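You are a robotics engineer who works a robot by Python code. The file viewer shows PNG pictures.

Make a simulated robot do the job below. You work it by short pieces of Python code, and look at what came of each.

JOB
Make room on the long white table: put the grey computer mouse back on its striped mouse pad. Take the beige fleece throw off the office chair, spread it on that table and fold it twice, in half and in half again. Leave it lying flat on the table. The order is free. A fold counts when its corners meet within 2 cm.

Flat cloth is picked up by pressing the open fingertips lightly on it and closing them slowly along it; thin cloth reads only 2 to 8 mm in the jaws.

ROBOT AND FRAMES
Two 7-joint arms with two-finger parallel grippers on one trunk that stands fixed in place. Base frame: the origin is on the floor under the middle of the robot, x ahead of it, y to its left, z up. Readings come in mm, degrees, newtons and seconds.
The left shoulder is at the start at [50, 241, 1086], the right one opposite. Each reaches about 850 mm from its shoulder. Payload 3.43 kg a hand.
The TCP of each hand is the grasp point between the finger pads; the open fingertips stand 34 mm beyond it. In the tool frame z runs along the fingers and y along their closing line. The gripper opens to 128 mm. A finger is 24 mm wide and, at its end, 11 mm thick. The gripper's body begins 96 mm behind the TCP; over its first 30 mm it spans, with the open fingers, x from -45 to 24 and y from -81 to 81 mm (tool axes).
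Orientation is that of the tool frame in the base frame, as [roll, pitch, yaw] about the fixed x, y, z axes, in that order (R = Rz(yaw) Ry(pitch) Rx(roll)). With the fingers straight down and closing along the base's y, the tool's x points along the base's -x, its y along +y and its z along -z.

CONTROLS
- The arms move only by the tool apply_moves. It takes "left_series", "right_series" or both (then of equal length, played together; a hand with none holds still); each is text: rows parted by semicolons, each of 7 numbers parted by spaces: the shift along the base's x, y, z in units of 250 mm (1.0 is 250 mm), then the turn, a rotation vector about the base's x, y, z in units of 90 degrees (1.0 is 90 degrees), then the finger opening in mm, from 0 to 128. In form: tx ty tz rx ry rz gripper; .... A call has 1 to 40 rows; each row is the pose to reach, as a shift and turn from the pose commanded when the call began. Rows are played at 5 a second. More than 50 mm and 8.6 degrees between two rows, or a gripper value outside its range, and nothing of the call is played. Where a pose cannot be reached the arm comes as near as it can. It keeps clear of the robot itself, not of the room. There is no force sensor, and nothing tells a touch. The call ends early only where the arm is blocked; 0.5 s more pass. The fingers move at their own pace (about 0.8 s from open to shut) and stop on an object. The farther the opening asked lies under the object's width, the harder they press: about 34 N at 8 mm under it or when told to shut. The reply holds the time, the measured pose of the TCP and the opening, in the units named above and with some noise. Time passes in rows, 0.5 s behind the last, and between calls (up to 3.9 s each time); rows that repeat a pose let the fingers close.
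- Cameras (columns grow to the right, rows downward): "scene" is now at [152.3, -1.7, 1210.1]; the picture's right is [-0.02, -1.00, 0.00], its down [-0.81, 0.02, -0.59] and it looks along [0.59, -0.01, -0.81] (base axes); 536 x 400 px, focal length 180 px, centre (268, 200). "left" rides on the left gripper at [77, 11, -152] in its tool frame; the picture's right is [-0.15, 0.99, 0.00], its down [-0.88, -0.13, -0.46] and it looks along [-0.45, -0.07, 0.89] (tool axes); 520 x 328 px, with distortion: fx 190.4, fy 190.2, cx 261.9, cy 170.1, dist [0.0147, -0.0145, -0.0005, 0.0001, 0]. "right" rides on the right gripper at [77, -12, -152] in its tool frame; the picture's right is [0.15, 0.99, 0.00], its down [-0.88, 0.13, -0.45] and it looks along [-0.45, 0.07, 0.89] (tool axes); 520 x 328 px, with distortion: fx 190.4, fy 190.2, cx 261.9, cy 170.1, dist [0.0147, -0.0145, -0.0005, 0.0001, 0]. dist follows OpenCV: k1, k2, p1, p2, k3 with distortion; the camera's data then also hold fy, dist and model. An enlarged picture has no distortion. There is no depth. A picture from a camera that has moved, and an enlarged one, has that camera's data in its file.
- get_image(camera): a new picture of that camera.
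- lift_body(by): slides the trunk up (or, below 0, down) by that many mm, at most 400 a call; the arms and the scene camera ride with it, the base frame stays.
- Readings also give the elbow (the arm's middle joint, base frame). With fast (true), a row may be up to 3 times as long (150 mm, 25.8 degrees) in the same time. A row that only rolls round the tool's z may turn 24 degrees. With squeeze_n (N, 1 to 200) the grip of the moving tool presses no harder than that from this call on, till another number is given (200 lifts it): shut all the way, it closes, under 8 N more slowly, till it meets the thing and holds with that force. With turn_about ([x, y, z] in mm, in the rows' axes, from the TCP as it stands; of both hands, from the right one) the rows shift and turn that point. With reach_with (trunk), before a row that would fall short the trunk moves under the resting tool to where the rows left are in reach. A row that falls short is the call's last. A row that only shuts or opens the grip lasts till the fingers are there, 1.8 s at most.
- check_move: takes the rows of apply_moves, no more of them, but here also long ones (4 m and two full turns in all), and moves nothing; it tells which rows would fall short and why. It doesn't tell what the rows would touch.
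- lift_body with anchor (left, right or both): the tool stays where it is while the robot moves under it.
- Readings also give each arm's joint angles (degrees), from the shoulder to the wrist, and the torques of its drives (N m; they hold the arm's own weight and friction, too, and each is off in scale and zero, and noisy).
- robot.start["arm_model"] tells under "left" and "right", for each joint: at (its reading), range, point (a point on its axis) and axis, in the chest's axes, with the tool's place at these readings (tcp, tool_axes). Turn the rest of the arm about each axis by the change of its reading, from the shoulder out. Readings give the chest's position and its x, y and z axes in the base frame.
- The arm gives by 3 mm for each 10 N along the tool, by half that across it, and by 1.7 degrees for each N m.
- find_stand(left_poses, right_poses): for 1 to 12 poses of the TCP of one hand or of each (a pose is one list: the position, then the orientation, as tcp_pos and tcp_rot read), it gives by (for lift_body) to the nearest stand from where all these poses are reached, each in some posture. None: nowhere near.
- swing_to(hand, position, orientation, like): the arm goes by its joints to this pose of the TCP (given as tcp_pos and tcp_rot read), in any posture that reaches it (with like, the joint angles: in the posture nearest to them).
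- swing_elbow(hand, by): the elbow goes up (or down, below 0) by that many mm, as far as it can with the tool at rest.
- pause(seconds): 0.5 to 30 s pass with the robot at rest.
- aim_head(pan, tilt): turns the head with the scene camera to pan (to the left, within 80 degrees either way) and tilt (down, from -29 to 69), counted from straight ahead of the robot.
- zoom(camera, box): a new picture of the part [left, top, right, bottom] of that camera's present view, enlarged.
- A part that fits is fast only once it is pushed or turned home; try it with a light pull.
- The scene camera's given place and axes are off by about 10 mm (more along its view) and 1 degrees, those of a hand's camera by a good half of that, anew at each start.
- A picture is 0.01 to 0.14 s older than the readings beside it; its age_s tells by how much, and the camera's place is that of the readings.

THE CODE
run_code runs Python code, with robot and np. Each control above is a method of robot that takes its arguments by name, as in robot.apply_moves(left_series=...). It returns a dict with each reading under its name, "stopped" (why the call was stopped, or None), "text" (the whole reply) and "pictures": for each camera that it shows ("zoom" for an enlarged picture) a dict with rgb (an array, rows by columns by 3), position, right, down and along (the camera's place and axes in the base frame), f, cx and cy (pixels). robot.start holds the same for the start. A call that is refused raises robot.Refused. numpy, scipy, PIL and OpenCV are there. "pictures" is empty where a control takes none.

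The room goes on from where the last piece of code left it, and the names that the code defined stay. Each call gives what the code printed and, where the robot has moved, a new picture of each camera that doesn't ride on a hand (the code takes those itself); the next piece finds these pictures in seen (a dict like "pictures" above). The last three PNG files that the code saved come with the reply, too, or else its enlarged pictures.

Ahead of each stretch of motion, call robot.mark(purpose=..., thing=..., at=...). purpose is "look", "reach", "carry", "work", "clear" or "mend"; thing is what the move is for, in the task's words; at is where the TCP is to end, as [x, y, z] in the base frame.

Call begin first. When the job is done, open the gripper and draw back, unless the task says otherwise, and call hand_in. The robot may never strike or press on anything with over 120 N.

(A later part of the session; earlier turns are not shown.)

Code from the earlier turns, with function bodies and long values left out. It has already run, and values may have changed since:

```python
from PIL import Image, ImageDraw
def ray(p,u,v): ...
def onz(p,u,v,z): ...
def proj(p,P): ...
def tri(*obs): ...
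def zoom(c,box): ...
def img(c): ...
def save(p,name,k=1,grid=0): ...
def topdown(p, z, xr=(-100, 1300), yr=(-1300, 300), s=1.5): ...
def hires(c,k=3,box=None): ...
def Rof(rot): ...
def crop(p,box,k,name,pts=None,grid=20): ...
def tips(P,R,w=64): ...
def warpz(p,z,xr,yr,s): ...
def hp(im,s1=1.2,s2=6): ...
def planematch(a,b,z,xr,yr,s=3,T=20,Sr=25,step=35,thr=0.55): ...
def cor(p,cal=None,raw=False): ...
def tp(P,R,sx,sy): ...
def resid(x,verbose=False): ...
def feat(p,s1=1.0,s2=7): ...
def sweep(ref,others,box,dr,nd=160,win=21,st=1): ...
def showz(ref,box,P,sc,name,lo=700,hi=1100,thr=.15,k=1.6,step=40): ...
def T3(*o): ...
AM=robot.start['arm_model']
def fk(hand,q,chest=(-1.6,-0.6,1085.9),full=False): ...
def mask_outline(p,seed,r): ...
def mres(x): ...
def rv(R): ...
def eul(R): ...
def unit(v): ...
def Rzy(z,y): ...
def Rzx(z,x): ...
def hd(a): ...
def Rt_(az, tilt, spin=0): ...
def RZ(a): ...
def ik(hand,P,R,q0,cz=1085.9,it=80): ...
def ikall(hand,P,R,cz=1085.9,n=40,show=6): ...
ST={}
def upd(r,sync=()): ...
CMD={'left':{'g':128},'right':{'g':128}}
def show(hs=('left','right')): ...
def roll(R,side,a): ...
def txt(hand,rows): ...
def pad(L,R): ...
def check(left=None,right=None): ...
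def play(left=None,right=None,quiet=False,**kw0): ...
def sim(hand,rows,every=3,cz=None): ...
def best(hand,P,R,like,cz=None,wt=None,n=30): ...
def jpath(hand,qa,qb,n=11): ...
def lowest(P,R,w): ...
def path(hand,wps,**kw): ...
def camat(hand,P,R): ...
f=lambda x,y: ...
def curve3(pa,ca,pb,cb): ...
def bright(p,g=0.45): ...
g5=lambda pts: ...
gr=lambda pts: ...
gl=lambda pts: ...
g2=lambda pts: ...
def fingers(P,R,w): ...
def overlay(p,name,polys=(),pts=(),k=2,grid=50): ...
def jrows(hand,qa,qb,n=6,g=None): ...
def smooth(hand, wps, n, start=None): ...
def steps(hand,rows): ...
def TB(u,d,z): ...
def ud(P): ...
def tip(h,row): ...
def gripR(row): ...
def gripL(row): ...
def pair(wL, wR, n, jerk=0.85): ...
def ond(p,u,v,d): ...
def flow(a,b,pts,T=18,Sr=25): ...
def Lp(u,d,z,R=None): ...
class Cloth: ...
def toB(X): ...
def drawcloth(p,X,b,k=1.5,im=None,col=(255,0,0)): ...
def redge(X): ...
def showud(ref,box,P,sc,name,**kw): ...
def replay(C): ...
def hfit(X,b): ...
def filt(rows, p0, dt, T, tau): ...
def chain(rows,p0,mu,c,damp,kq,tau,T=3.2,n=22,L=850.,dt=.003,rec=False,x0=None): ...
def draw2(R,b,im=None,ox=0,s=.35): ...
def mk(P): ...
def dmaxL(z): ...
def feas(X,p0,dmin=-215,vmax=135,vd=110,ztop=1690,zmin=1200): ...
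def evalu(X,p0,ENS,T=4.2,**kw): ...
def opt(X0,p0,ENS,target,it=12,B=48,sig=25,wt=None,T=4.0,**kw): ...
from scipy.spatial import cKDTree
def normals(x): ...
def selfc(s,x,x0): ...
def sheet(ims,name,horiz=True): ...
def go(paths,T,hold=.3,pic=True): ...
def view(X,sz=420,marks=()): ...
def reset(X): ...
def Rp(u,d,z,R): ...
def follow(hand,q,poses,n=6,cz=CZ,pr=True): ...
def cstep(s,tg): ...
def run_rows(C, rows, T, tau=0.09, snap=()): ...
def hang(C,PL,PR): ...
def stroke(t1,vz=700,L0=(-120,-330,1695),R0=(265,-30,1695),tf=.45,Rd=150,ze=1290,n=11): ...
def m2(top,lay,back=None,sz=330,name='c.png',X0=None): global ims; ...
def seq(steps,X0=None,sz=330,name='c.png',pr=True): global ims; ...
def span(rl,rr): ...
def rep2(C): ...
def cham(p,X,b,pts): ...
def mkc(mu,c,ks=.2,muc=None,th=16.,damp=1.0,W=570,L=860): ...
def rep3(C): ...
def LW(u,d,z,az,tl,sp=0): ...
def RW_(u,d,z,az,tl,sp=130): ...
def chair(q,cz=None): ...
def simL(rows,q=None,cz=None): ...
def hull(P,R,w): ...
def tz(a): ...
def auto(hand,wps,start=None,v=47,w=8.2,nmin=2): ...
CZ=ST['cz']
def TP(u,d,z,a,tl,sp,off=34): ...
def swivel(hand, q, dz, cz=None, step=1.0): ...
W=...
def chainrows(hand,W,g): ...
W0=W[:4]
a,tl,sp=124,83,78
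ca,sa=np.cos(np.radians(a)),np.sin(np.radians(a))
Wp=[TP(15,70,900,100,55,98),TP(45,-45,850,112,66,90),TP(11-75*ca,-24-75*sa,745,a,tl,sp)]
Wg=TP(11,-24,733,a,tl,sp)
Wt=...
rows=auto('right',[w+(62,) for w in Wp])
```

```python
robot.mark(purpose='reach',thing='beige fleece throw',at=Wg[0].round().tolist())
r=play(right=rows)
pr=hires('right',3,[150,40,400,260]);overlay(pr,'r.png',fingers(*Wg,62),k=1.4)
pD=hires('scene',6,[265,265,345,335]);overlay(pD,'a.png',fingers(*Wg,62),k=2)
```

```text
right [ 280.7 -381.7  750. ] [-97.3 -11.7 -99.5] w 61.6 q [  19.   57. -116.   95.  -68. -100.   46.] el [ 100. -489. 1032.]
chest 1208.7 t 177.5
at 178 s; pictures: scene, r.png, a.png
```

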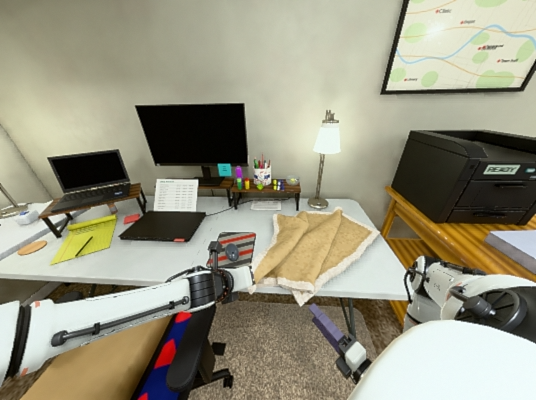

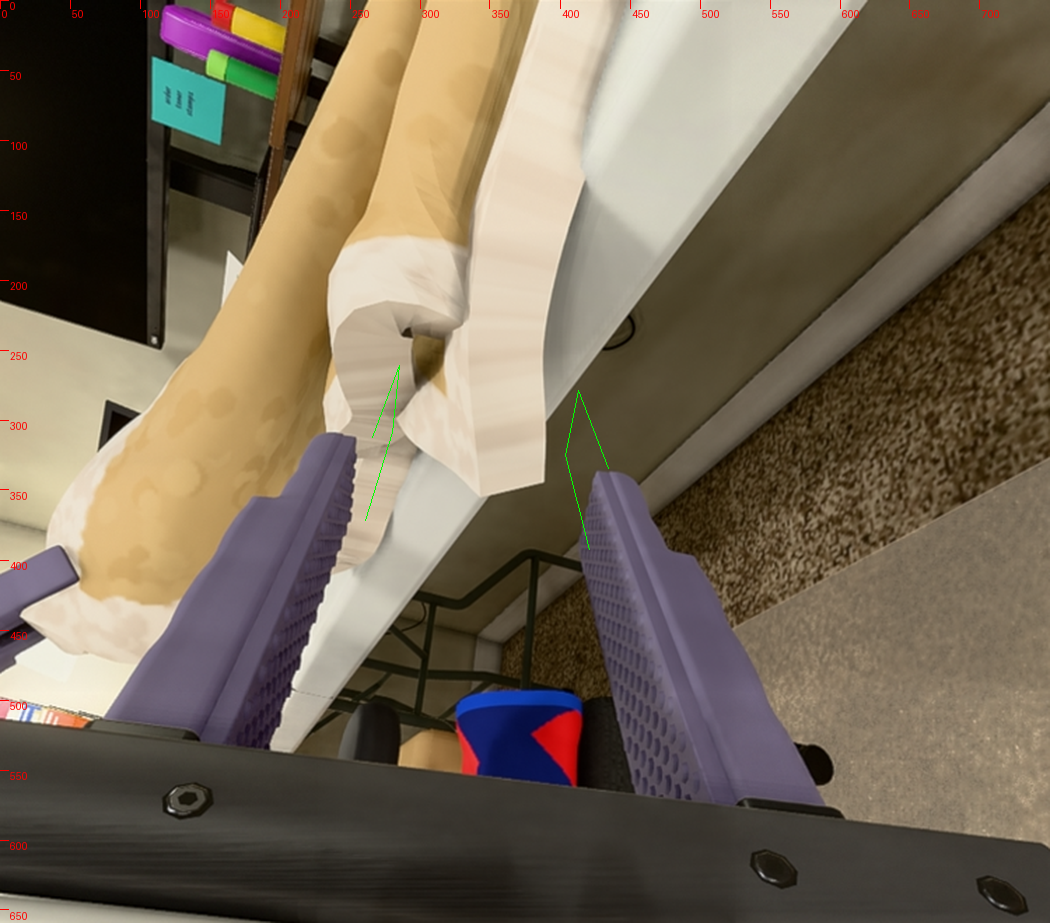

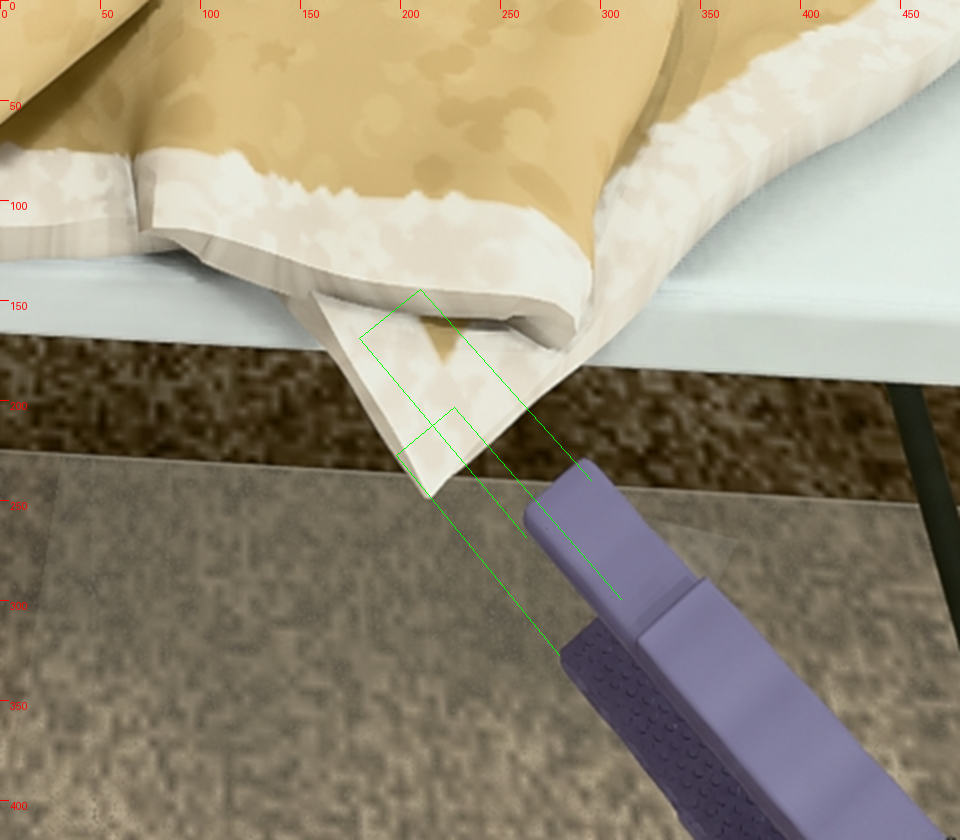

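```python
Dt,e=T3((pD,214,246),(pr,343,354));print('tip top',ud(Dt).round(),e)
Pq,e=T3((pD,289,158),(pr,285,236));print('fold end',ud(Pq).round(),e)
Pq,e=T3((pD,157,146),(pr,283,300));print('long edge top',ud(Pq).round(),e)
Pq,e=T3((pD,222,180),(pr,316,280));print('inner',ud(Pq).round(),e)
qr=cor(pr);dist=np.linalg.norm(Dt-qr['position']);print('thick',np.hypot(45,10)/qr['f']*((Dt-qr['position'])@qr['along']))
Pg,Rg=Wg
for nm,P in(('tip',Dt),('inner',Pq)): print(nm,((P-Pg)@Rg).round())
qd=cor(pD)
for z in(770,780,790): print(z,[ud(onz(qd,a,b,z)).round().tolist() for a,b in((160,137),(200,143),(240,146),(160,150),(200,157),(240,159))])
```

```text
tip top [ 14. -60. 732.] [0.4, 0.4]
fold end [ 55. -36. 775.] [4.9, 4.9]
long edge top [-19. -16. 758.] [0.4, 0.4]
inner [ 21. -30. 750.] [0.5, 0.5]
thick 21.00064303985292
tip [-18.   1.   3.]
inner [  8. -15.  22.]
770 [[-17.0, -17.0, 770.0], [7.0, -20.0, 770.0], [31.0, -21.0, 770.0], [-18.0, -26.0, 770.0], [6.0, -29.0, 770.0], [30.0, -29.0, 770.0]]
780 [[-18.0, -24.0, 780.0], [6.0, -27.0, 780.0], [29.0, -28.0, 780.0], [-18.0, -33.0, 780.0], [5.0, -36.0, 780.0], [28.0, -36.0, 780.0]]
790 [[-19.0, -31.0, 790.0], [4.0, -34.0, 790.0], [27.0, -34.0, 790.0], [-19.0, -39.0, 790.0], [4.0, -43.0, 790.0], [27.0, -43.0, 790.0]]
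at 178 s; pictures: none, as the robot has not moved
```

```python
Wg=TP(9,-27,731,a,tl,sp);Wg2=TP(9,-27,738,a,tl,sp)
rows=auto('right',[Wg+(62,)],v=28)+[Wg2+(0,)]*2
robot.mark(purpose='reach',thing='beige fleece throw',at=Wg2[0].round().tolist())
r=play(right=rows)
pr=hires('right',3,[150,40,400,260]);save(pr,'r.png',1.4)
pD=hires('scene',6,[265,265,345,335]);save(pD,'a.png',2)
```

```text
right [ 354.1 -392.2  742.9] [-97.  -11.6 -99.4] w 8.2 q [  26.   56. -113.   91.  -63.  -91.   48.] el [ 124. -489. 1037.]
chest 1208.7 t 179.7
at 180 s; pictures: scene, r.png, a.png
```

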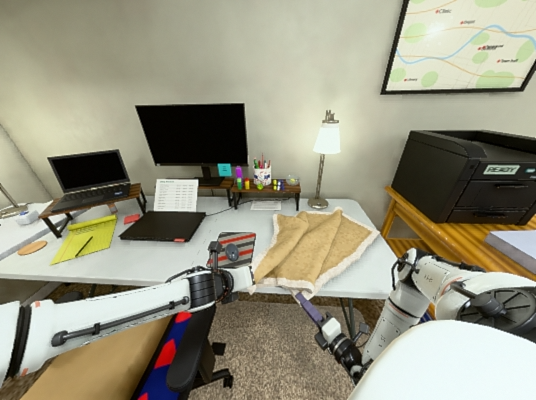

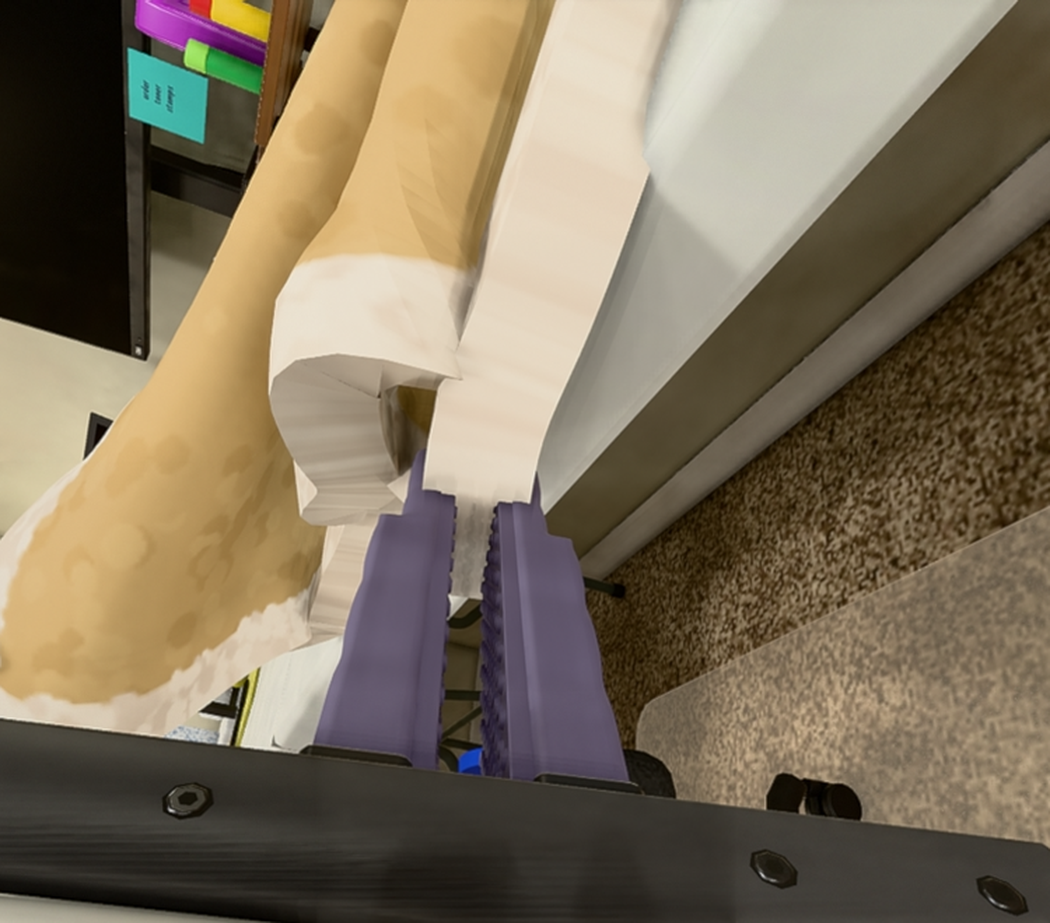

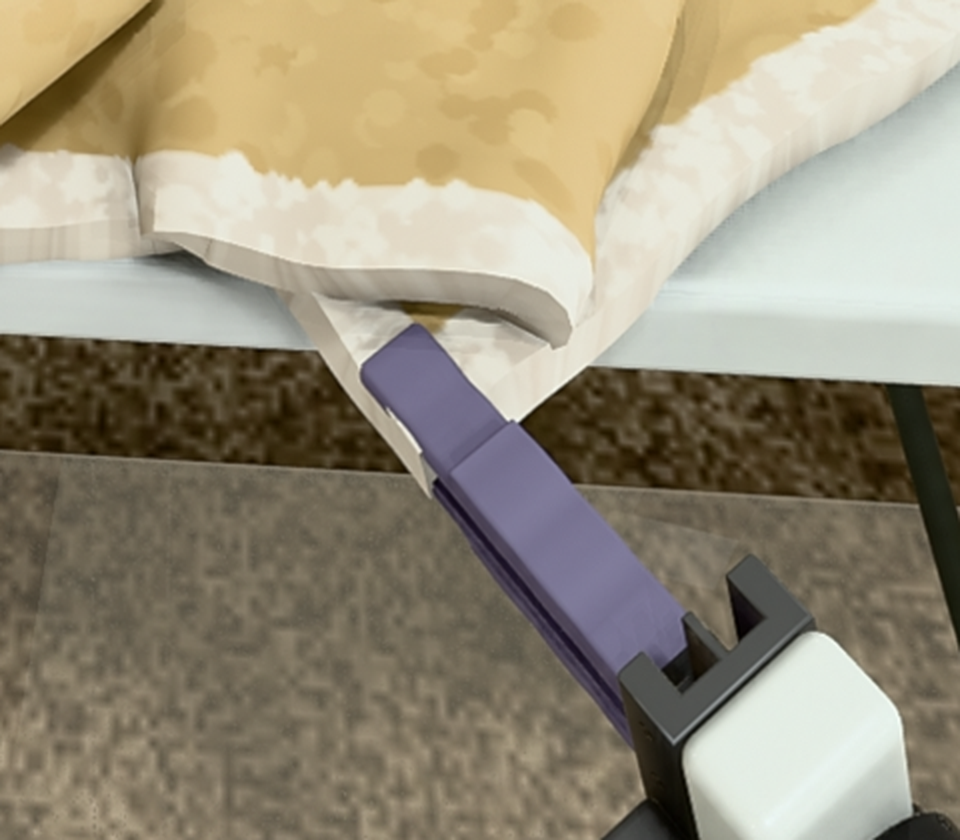

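```python
wR=[TP(90,-75,770,112,72,70),TP(300,-85,830,65,52,35),TP(560,-45,830,25,48,0)]
L0_=(CMD['left']['P'],CMD['left']['R'])
wL=[L0_,LW(-160,-54,850,-62,45,-30),LW(-160,-58,810,-62,45,-30)]
for n in range(20,60):
    rl,rr=pair(wL,wR,n)
    if steps('right',rr)[0]<46 and steps('right',rr)[1]<8.2: break
print(n,steps('right',rr));c=check(rl,rr);simL(rl);sim('right',rr,6)
for P,R,g in rr[::3]: H=hull(P,R,8);H=H[(H[:,1]>-10)|(H[:,0]>600)];print(H[np.argmin(H[:,2])].round() if len(H) else '-',end=' ')
check(right=rr+chainrows('right',[wR[-1]]+Wt[2:],0)[-30:])
```

```text
25 (np.float64(38.9), np.float64(8.1))
check 25 : every row is in reach
L end [  84.  -13. -126.   70.   47.  -19.  -87.] 0.0 elbow [ 344.  156. 1167.] chair 191
0 [ 350. -394.  744.] [  26.   57. -113.   92.  -62.  -91.   47.] 0.0 0.0 [ 123. -491. 1039.]
6 [ 271. -409.  778.] [  23.   66. -115.  113.  -55.  -98.   33.] 0.0 0.0 [  96. -518. 1075.]
12 [ 144. -518.  847.] [  26.   94. -112.  140.  -20.  -94.   18.] 0.0 0.0 [  39. -552. 1210.]
18 [  31. -695.  856.] [  24.  115. -103.  120.   13.  -55.   -4.] 0.0 0.0 [  -1. -531. 1310.]
24 [  -7. -753.  853.] [  20.  113. -102.  106.   25.  -46.  -14.] 0.0 0.0 [  10. -535. 1303.]
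- - - - - - - - [453.  -6. 935.] check 55 : every row is in reach
at 180 s; pictures: scene
```

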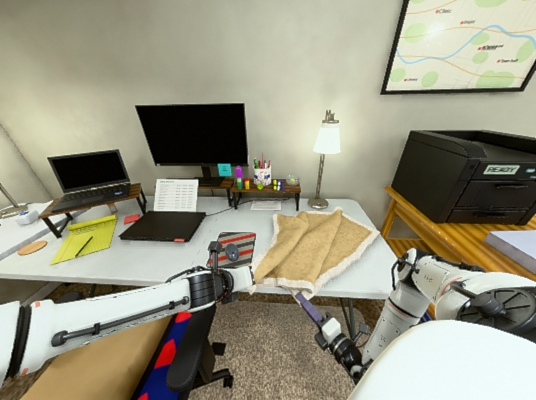

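```python
rows=auto('right',[w+(0,) for w in wR[:2]],v=42);print(len(rows));c=check(right=rows)
robot.mark(purpose='work',thing='beige fleece throw',at=wR[-1][0].round().tolist())
r=play(right=rows)
p=hires('scene',3,[210,170,450,340]);save(p,'a.png',1.5,50)
pl=img('left');pl['cam']='left';save(pl,'l.png',2)
```

```text
15
check 15 : every row is in reach
right [ 132.  -539.5  850.9] [-143.7  -40.1 -118.7] w 8.0 q [  22.   98. -106.  140.  -14.  -91.   16.] el [  34. -551. 1230.]
chest 1208.7 t 183.0
at 183 s; pictures: scene, a.png, l.png
```

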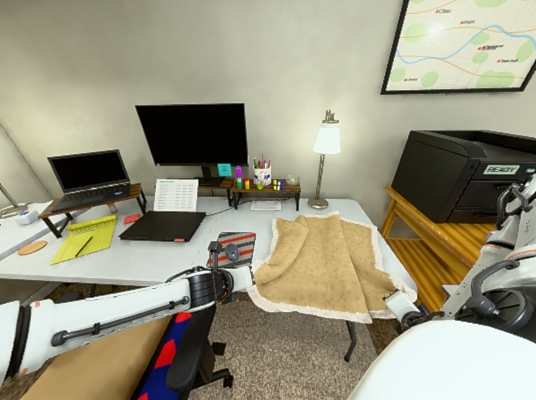

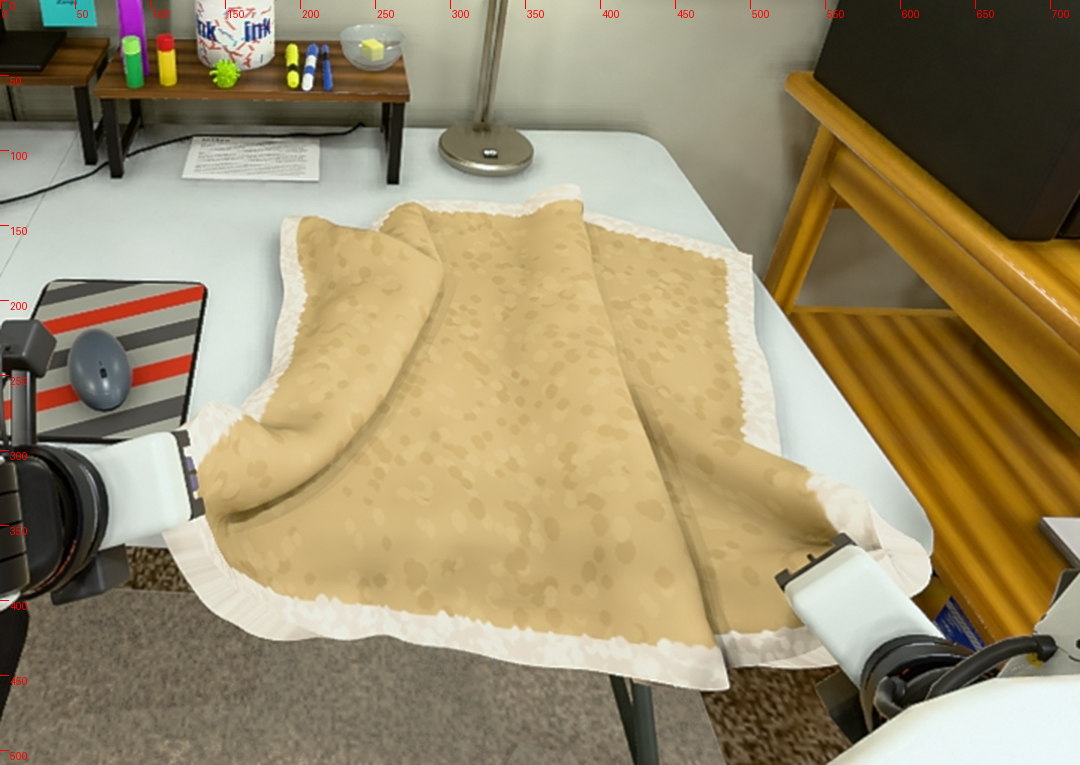

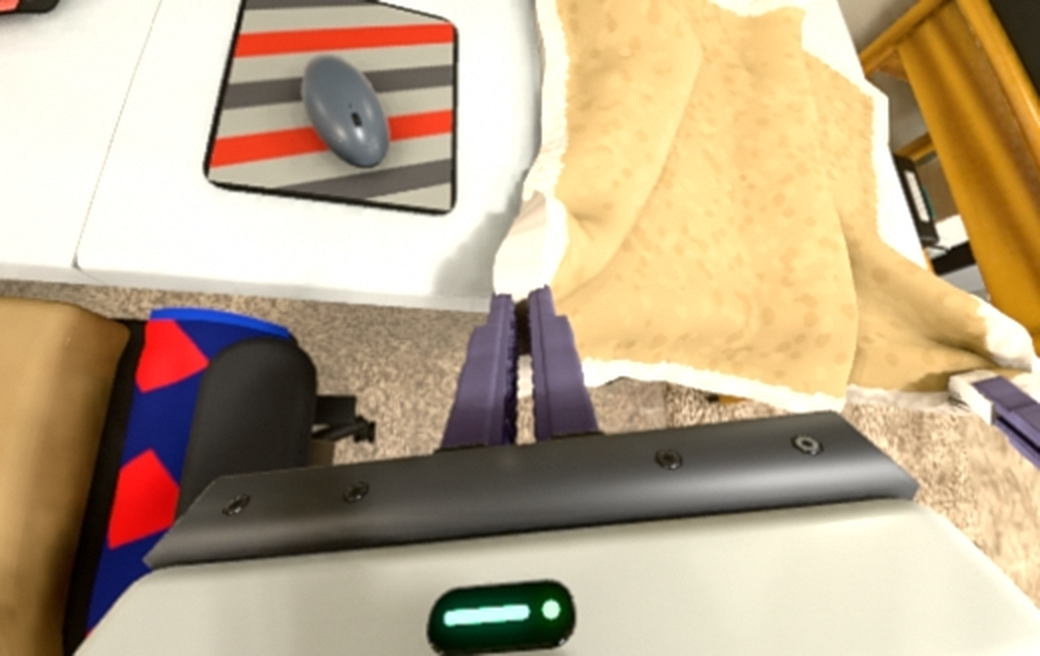

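```python
wR2=[TP(565,-60,825,25,48,0)];wL2=[LW(-160,-62,810,-62,45,-30)]
for n in range(8,60):
    rl,rr=pair(wL2,wR2,n)
    if steps('right',rr)[0]<42 and steps('right',rr)[1]<8.2: break
print(n,steps('right',rr));c=check(rl,rr);simL(rl)
if 'every row' in c['text']:
    r=play(rl,rr)
    p=hires('scene',3,[210,170,480,340]);save(p,'a.png',1.5,50)
    pl=img('left');pl['cam']='left';save(pl,'l.png',2);pr=img('right');pr['cam']='right';save(pr,'r.png',2)
```

```text
12 (np.float64(38.7), np.float64(4.8))
check 12 : every row is in reach
L end [  84.  -12. -125.   72.   45.  -20.  -86.] 0.0 elbow [ 345.  160. 1167.] chair 188
left [ 470.6 -233.6  834.2] [153.4 -37.6 -22.8] w 7.4 q [  82.  -10. -121.   73.   47.  -23.  -92.] el [ 344.  172. 1154.]
right [ -21.2 -744.8  847.8] [ 179.8  -47.6 -109.9] w 8.0 q [  17.  113. -103.  107.   21.  -45.   -9.] el [  15. -535. 1301.]
chest 1208.1 t 186.3
at 187 s; pictures: scene, a.png, l.png, r.png
```

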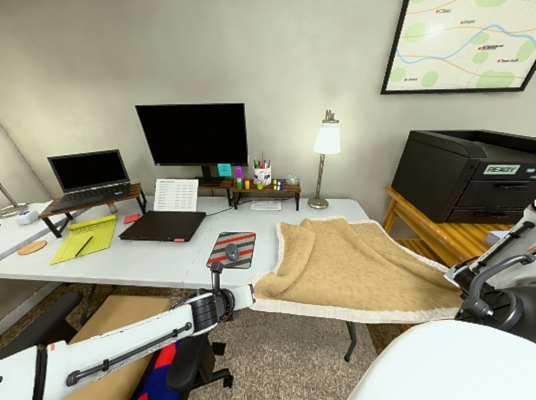

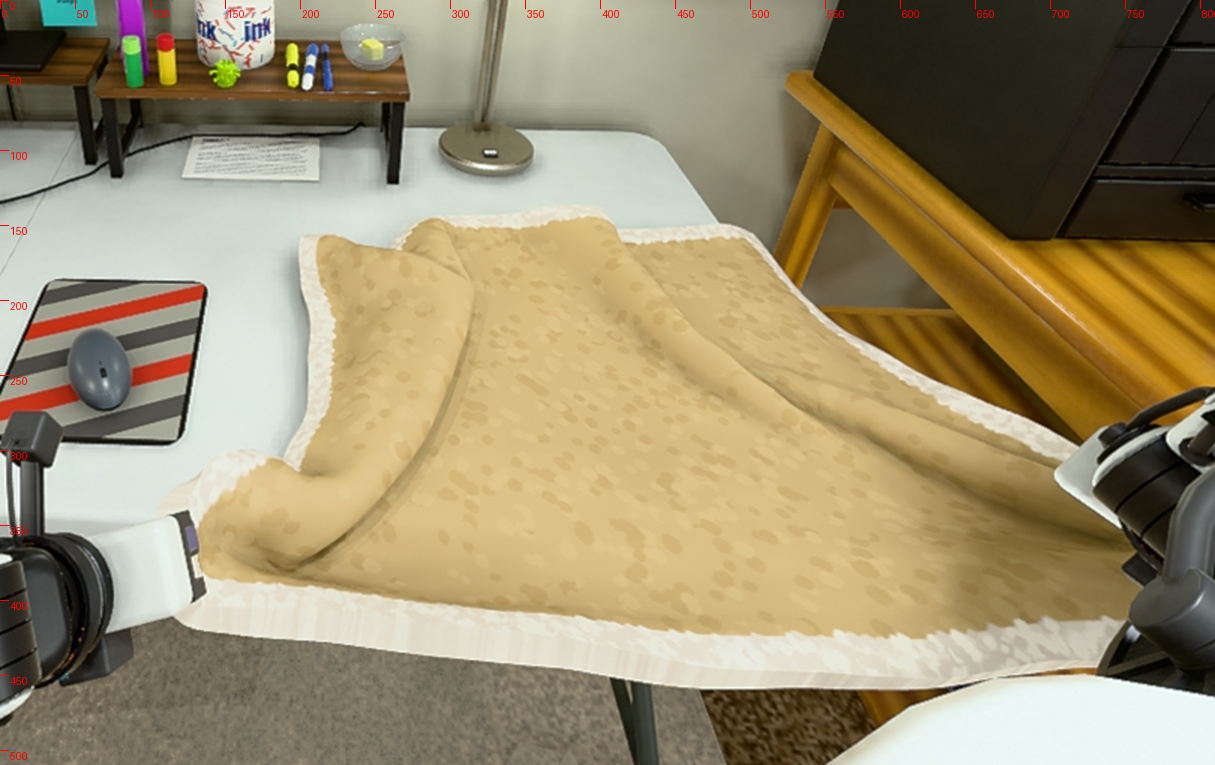

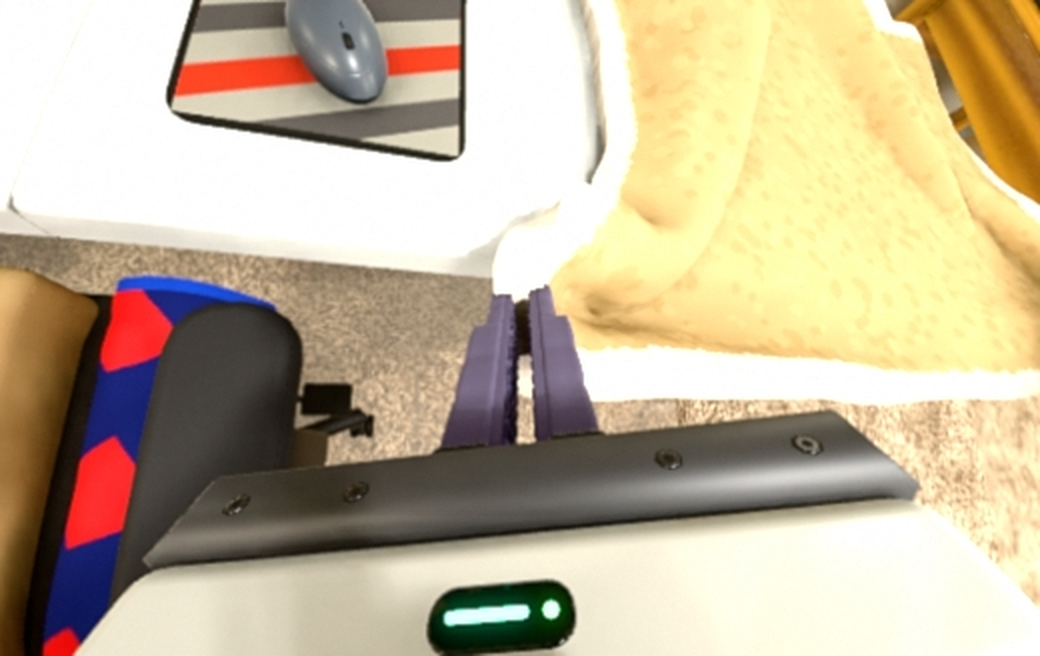

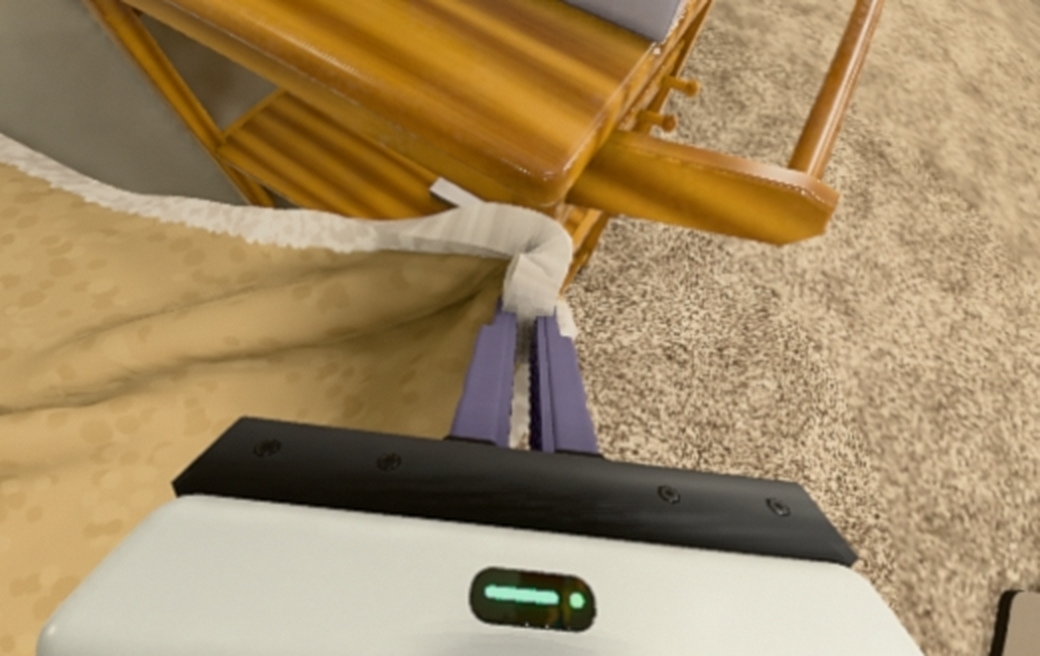

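```python
pS=p;q=cor(pS)
for nm,(a,b,z) in dict(B=(302,237,775),l1=(308,330,760),l2=(290,450,770),f1=(430,220,785),f2=(590,207,790),f3=(620,232,760),A=(745,227,760),r1=(820,310,750),r2=(950,390,770)).items():
    print(nm,ud(onz(q,a/1.5,b/1.5,z)).round())
plh=hires('left',2,[250,120,520,240]);save(plh,'l.png',2,50)
ql=cor(plh)
# near edge: intersect the scene rays with the plane swept by the left camera's view of the edge
def rayx(p1,uv1,p2,poly):
    c1=cor(p1);best_=None
    for z in np.arange(640,900,1.):
        P=onz(c1,*uv1,z);uv=proj(cor(p2),P);d=cKDTree(poly).query(uv)[0]
        if best_ is None or d<best_[0]: best_=(d,P)
    return best_
```

```text
B [-79. 367. 775.]
l1 [-69. 221. 760.]
l2 [-83.  57. 770.]
f1 [ 78. 395. 785.]
f2 [278. 423. 790.]
f3 [317. 413. 760.]
A [475. 430. 760.]
r1 [497. 289. 750.]
r2 [542. 158. 770.]
at 187 s; pictures: l.png
```

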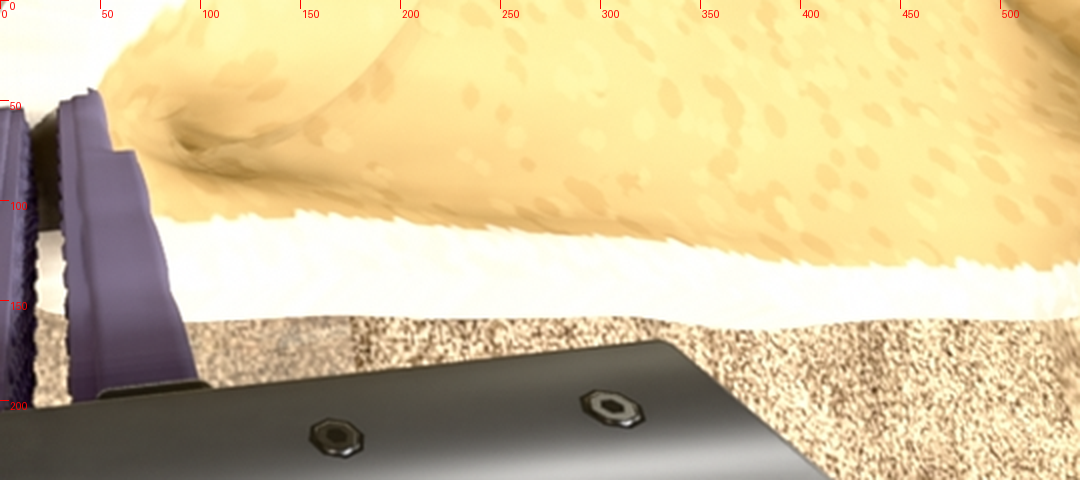

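```python
plh=hires('left',2,[230,0,520,240])
box=[100,120,760,470]
Pm2,sc2=sweep(pS,[plh],box,(500,1150),200,19);showud(pS,box,Pm2,sc2,'a.png')
```

```text
at 187 s; pictures: none, as the robot has not moved
```

```python
showud(pS,box,Pm2,sc2,'a.png',lo=680,hi=860,thr=.15,k=2,step=35)
im=Image.open('a.png');w,h=im.size;o=Image.new('RGB',(w//2,h*2));o.paste(im.crop((0,0,w//2,h)),(0,0));o.paste(im.crop((w//2,0,w,h)),(0,h));o.save('a.png')
```

```text
at 187 s; pictures: a.png
```

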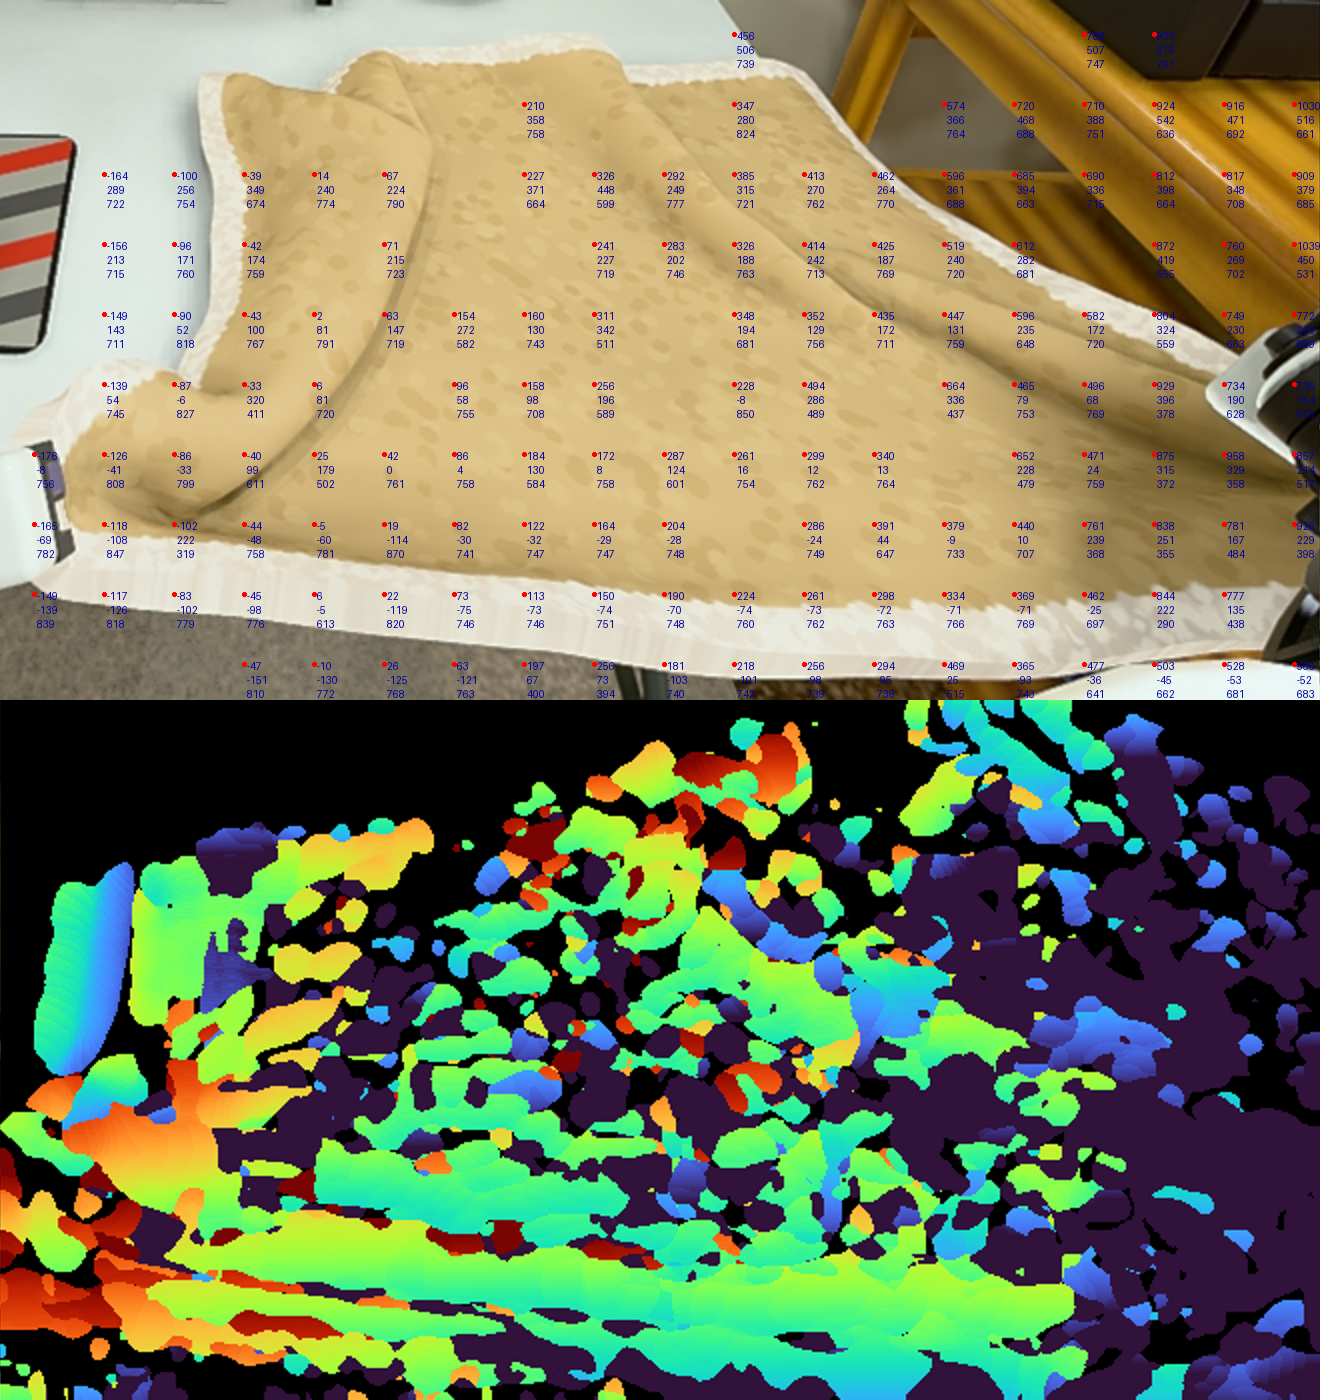

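```python
def autopair(wL,wR,v=44,w=8.2):
    for n in range(3,80):
        rl,rr=pair(wL,wR,n);a,b=steps('left',rl),steps('right',rr)
        if max(a[0],b[0])<v and max(a[1],b[1])<w: return rl,rr
wR=[TP(440,10,950,42,56,0),TP(230,60,1000,70,56,0),TP(60,10,930,88,42,0)]
for fin in(LW(-150,-58,778,-78,62,-70),LW(-150,-58,778,-80,68,-80),LW(-150,-58,778,-72,60,-60)):
    wL=[LW(-158,-62,800,-66,49,-38),LW(-154,-60,790,-72,55,-52),fin]
    rl,rr=autopair(wL,wR);print(len(rl));c=check(rl,rr);simL(rl);H=hull(*fin,8);print(H[np.argsort(H[:,2])[:4]].round())
sim('right',rr,6)
```

```text
25
check 25 : every row is in reach
L end [  69.   -7. -125.   56.   52.   11.  -78.] 0.0 elbow [ 329.  185. 1088.] chair 113
[[-224. -198.  758.]
 [-149.  -69.  762.]
 [-166.  -53.  769.]
 [-272. -154.  779.]]
25
check 25 : every row is in reach
L end [  66.   -8. -127.   50.   54.   22.  -70.] 0.0 elbow [ 322.  182. 1073.] chair 102
[[-213. -201.  745.]
 [-266. -158.  757.]
 [-146.  -68.  762.]
 [-165.  -54.  766.]]
25
check 25 : every row is in reach
L end [  61.   -3. -108.   62.   39.   -4.  -89.] 0.0 elbow [ 316.  208. 1053.] chair 89
[[-152.  -68.  762.]
 [-224. -199.  763.]
 [-168.  -53.  772.]
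 [-132.  -63.  784.]]
0 [ -19. -745.  850.] [  17.  113. -103.  108.   21.  -46.   -9.] 0.0 0.0 [  14. -535. 1304.]
6 [  36. -729.  908.] [ 17. 121. -94. 119.  20. -54. -16.] 0.0 0.0 [   6. -517. 1345.]
12 [ 215. -646. 1015.] [ 14. 132. -64. 139.  25. -63. -37.] 0.0 0.0 [   8. -483. 1399.]
18 [ 339. -497.  983.] [  1. 113. -30. 143.  34. -75. -57.] 0.0 0.0 [  63. -532. 1319.]
24 [ 361. -445.  955.] [-10.  93. -12. 142.  33. -86. -71.] 0.0 0.0 [  70. -552. 1216.]
at 187 s; pictures: scene
```

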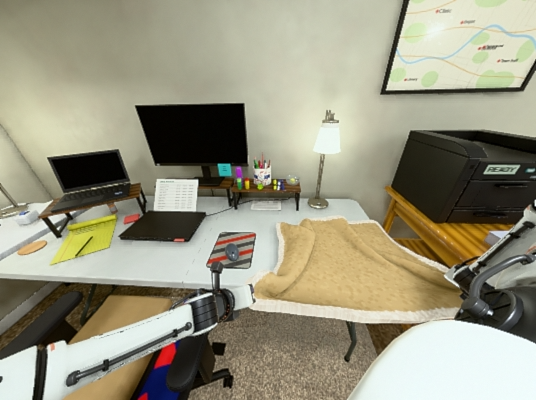

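```python
wR=[TP(440,20,950,42,56,0),TP(240,85,1000,70,56,0),TP(80,45,945,88,44,0)]
wL=[LW(-158,-62,800,-66,49,-38),LW(-154,-60,790,-72,55,-52),LW(-150,-58,780,-78,60,-68)]
rl,rr=autopair(wL,wR);print(len(rl));c=check(rl,rr);simL(rl)
if 'every row' in c['text']:
    robot.mark(purpose='work',thing='beige fleece throw',at=TB(-125,-55,815).round().tolist())
    r=play(rl,rr);print('chair',chair(ST['left']['q']))
    p=hires('scene',3,[210,170,480,340]);save(p,'a.png',1.5,50)
    pl=img('left');pl['cam']='left';save(pl,'l.png',2);pr=img('right');pr['cam']='right';save(pr,'r.png',2)
```

```text
25
check 25 : every row is in reach
L end [  71.   -8. -126.   57.   53.   10.  -78.] 0.0 elbow [ 333.  181. 1099.] chair 118
left [ 472.  -234.9  799. ] [121.7 -19.1   0.4] w 7.4 q [  71.   -7. -125.   58.   51.    9.  -77.] el [ 334.  185. 1097.]
right [ 370.9 -484.8  970.8] [180.  -44.  -46.9] w 8.0 q [ -4. 110. -24. 139.  35. -70. -63.] el [  72. -534. 1303.]
chest 1209.0 t 192.1
chair 121
at 192 s; pictures: scene, a.png, l.png, r.png
```

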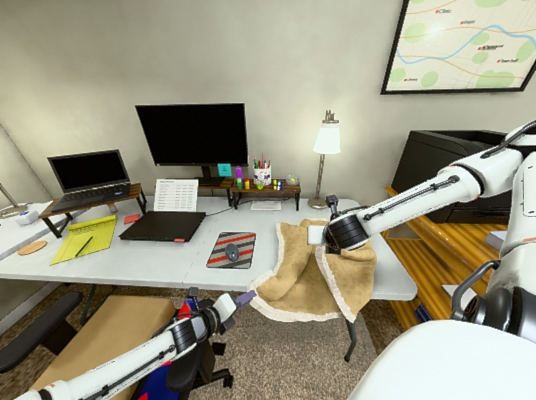

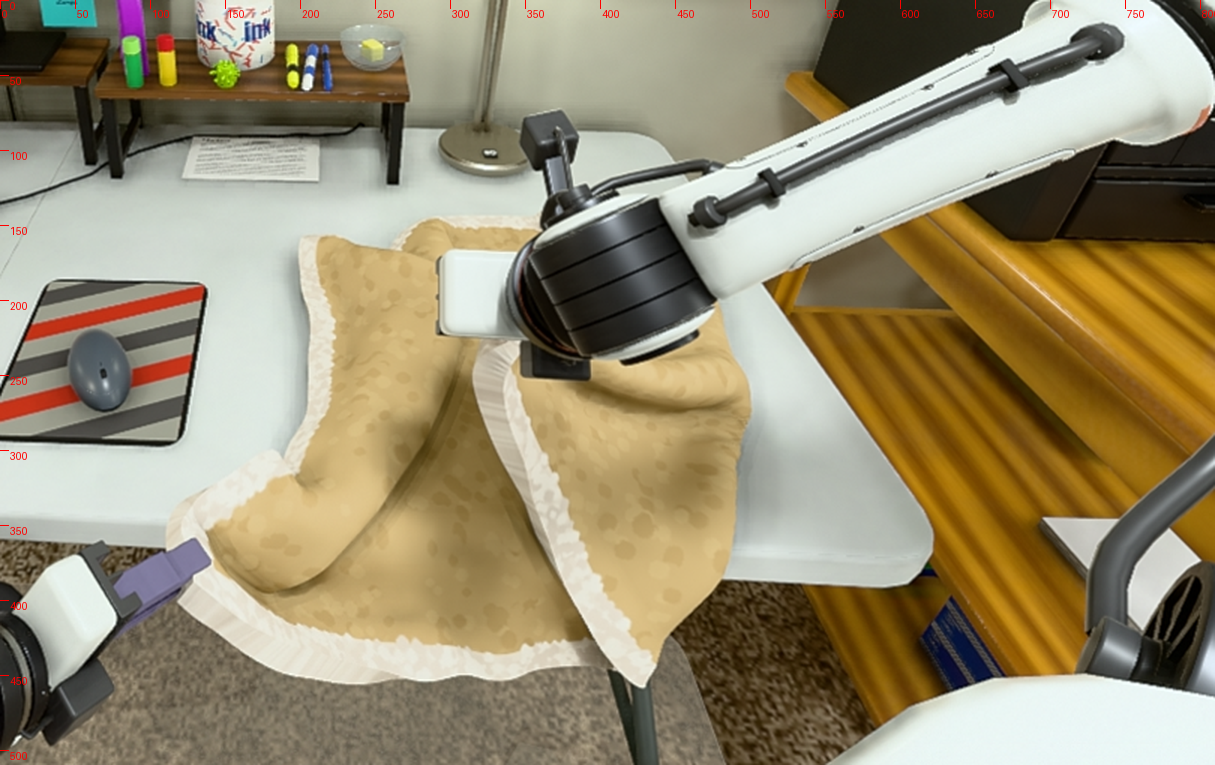

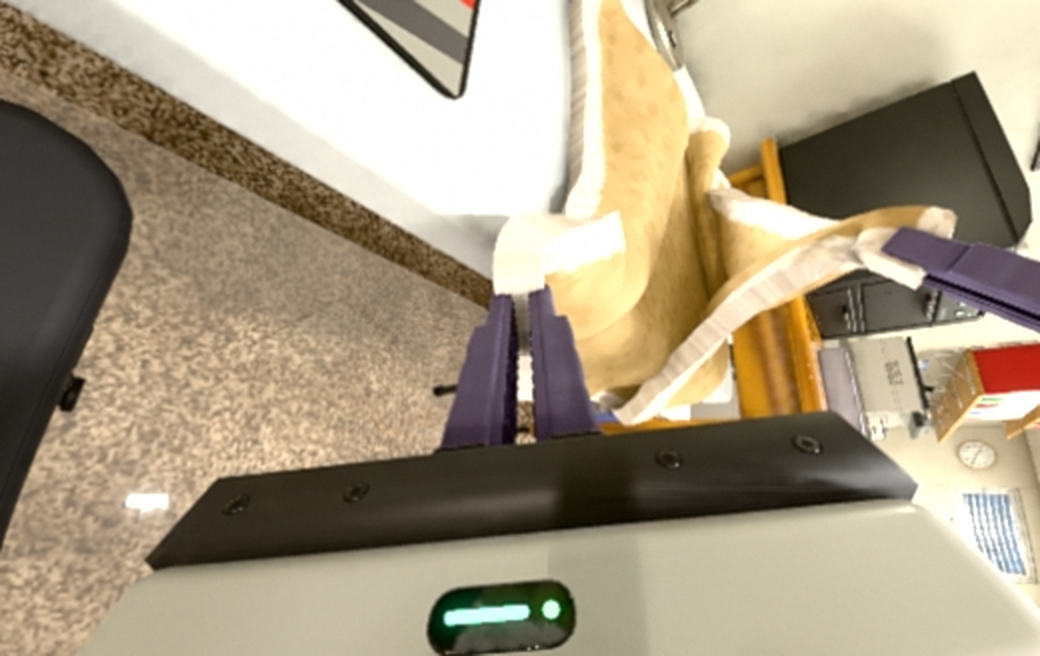

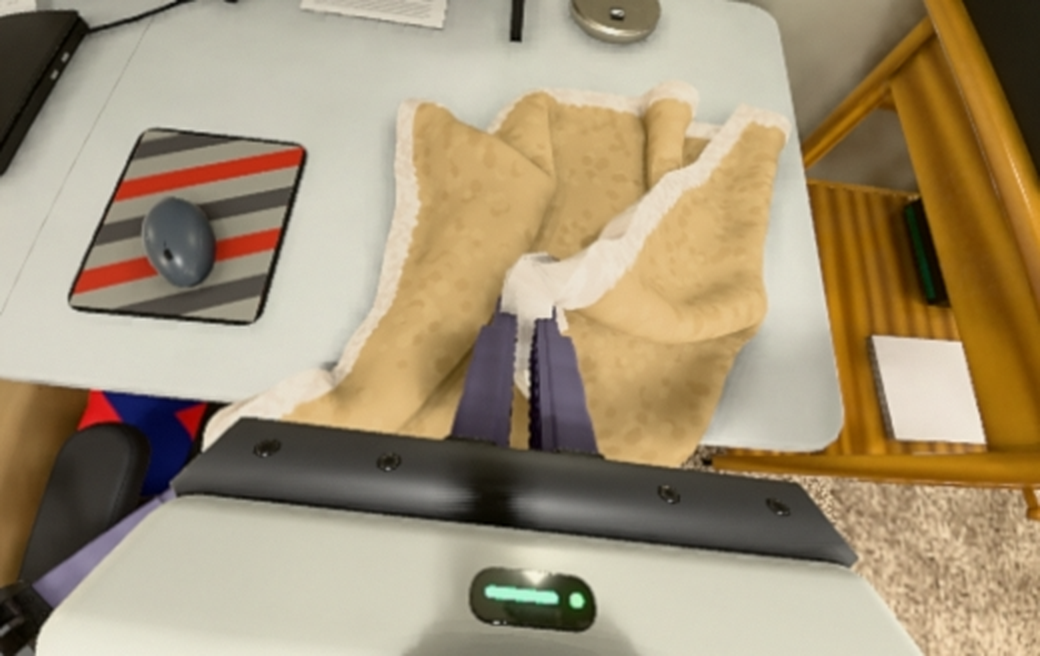

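```python
PL,RL=CMD['left']['P'],CMD['left']['R']
P1=PL-RL[:,2]*12+np.array([0,0,-8])
rows=[(P1,RL,36)]*2
W2=LW(-225,-135,800,-82,66,-74)
rows+=auto('left',[W2+(50,)],start=(P1,RL,36),v=35)
print(steps('left',rows));c=check(left=rows);simL(rows);H=hull(*W2,50);print(H[np.argsort(H[:,2])[:4]].round())
if 'every row' in c['text']:
    robot.mark(purpose='clear',thing='beige fleece throw',at=W2[0].round().tolist())
    r=play(left=rows);print('chair',chair(ST['left']['q']))
    p=hires('scene',4,[225,200,400,340]);save(p,'a.png',1.5,50)
    pl=hires('left',2);save(pl,'l.png',1,50)
```

```text
(np.float64(28.8), np.float64(2.3))
check 8 : every row is in reach
L end [  74.   11. -127.   72.   49.   22.  -78.] 0.0 elbow [ 341.  283. 1114.] chair 46
[[-233. -148.  765.]
 [-302. -272.  770.]
 [-250. -132.  771.]
 [-350. -226.  788.]]
left [ 472.1 -126.2  815.1] [115.  -14.6   1.2] w 50.0 q [  75.   11. -128.   73.   50.   21.  -79.] el [ 343.  286. 1117.]
chest 1208.7 t 194.3
chair 47
at 196 s; pictures: scene, a.png, l.png
```

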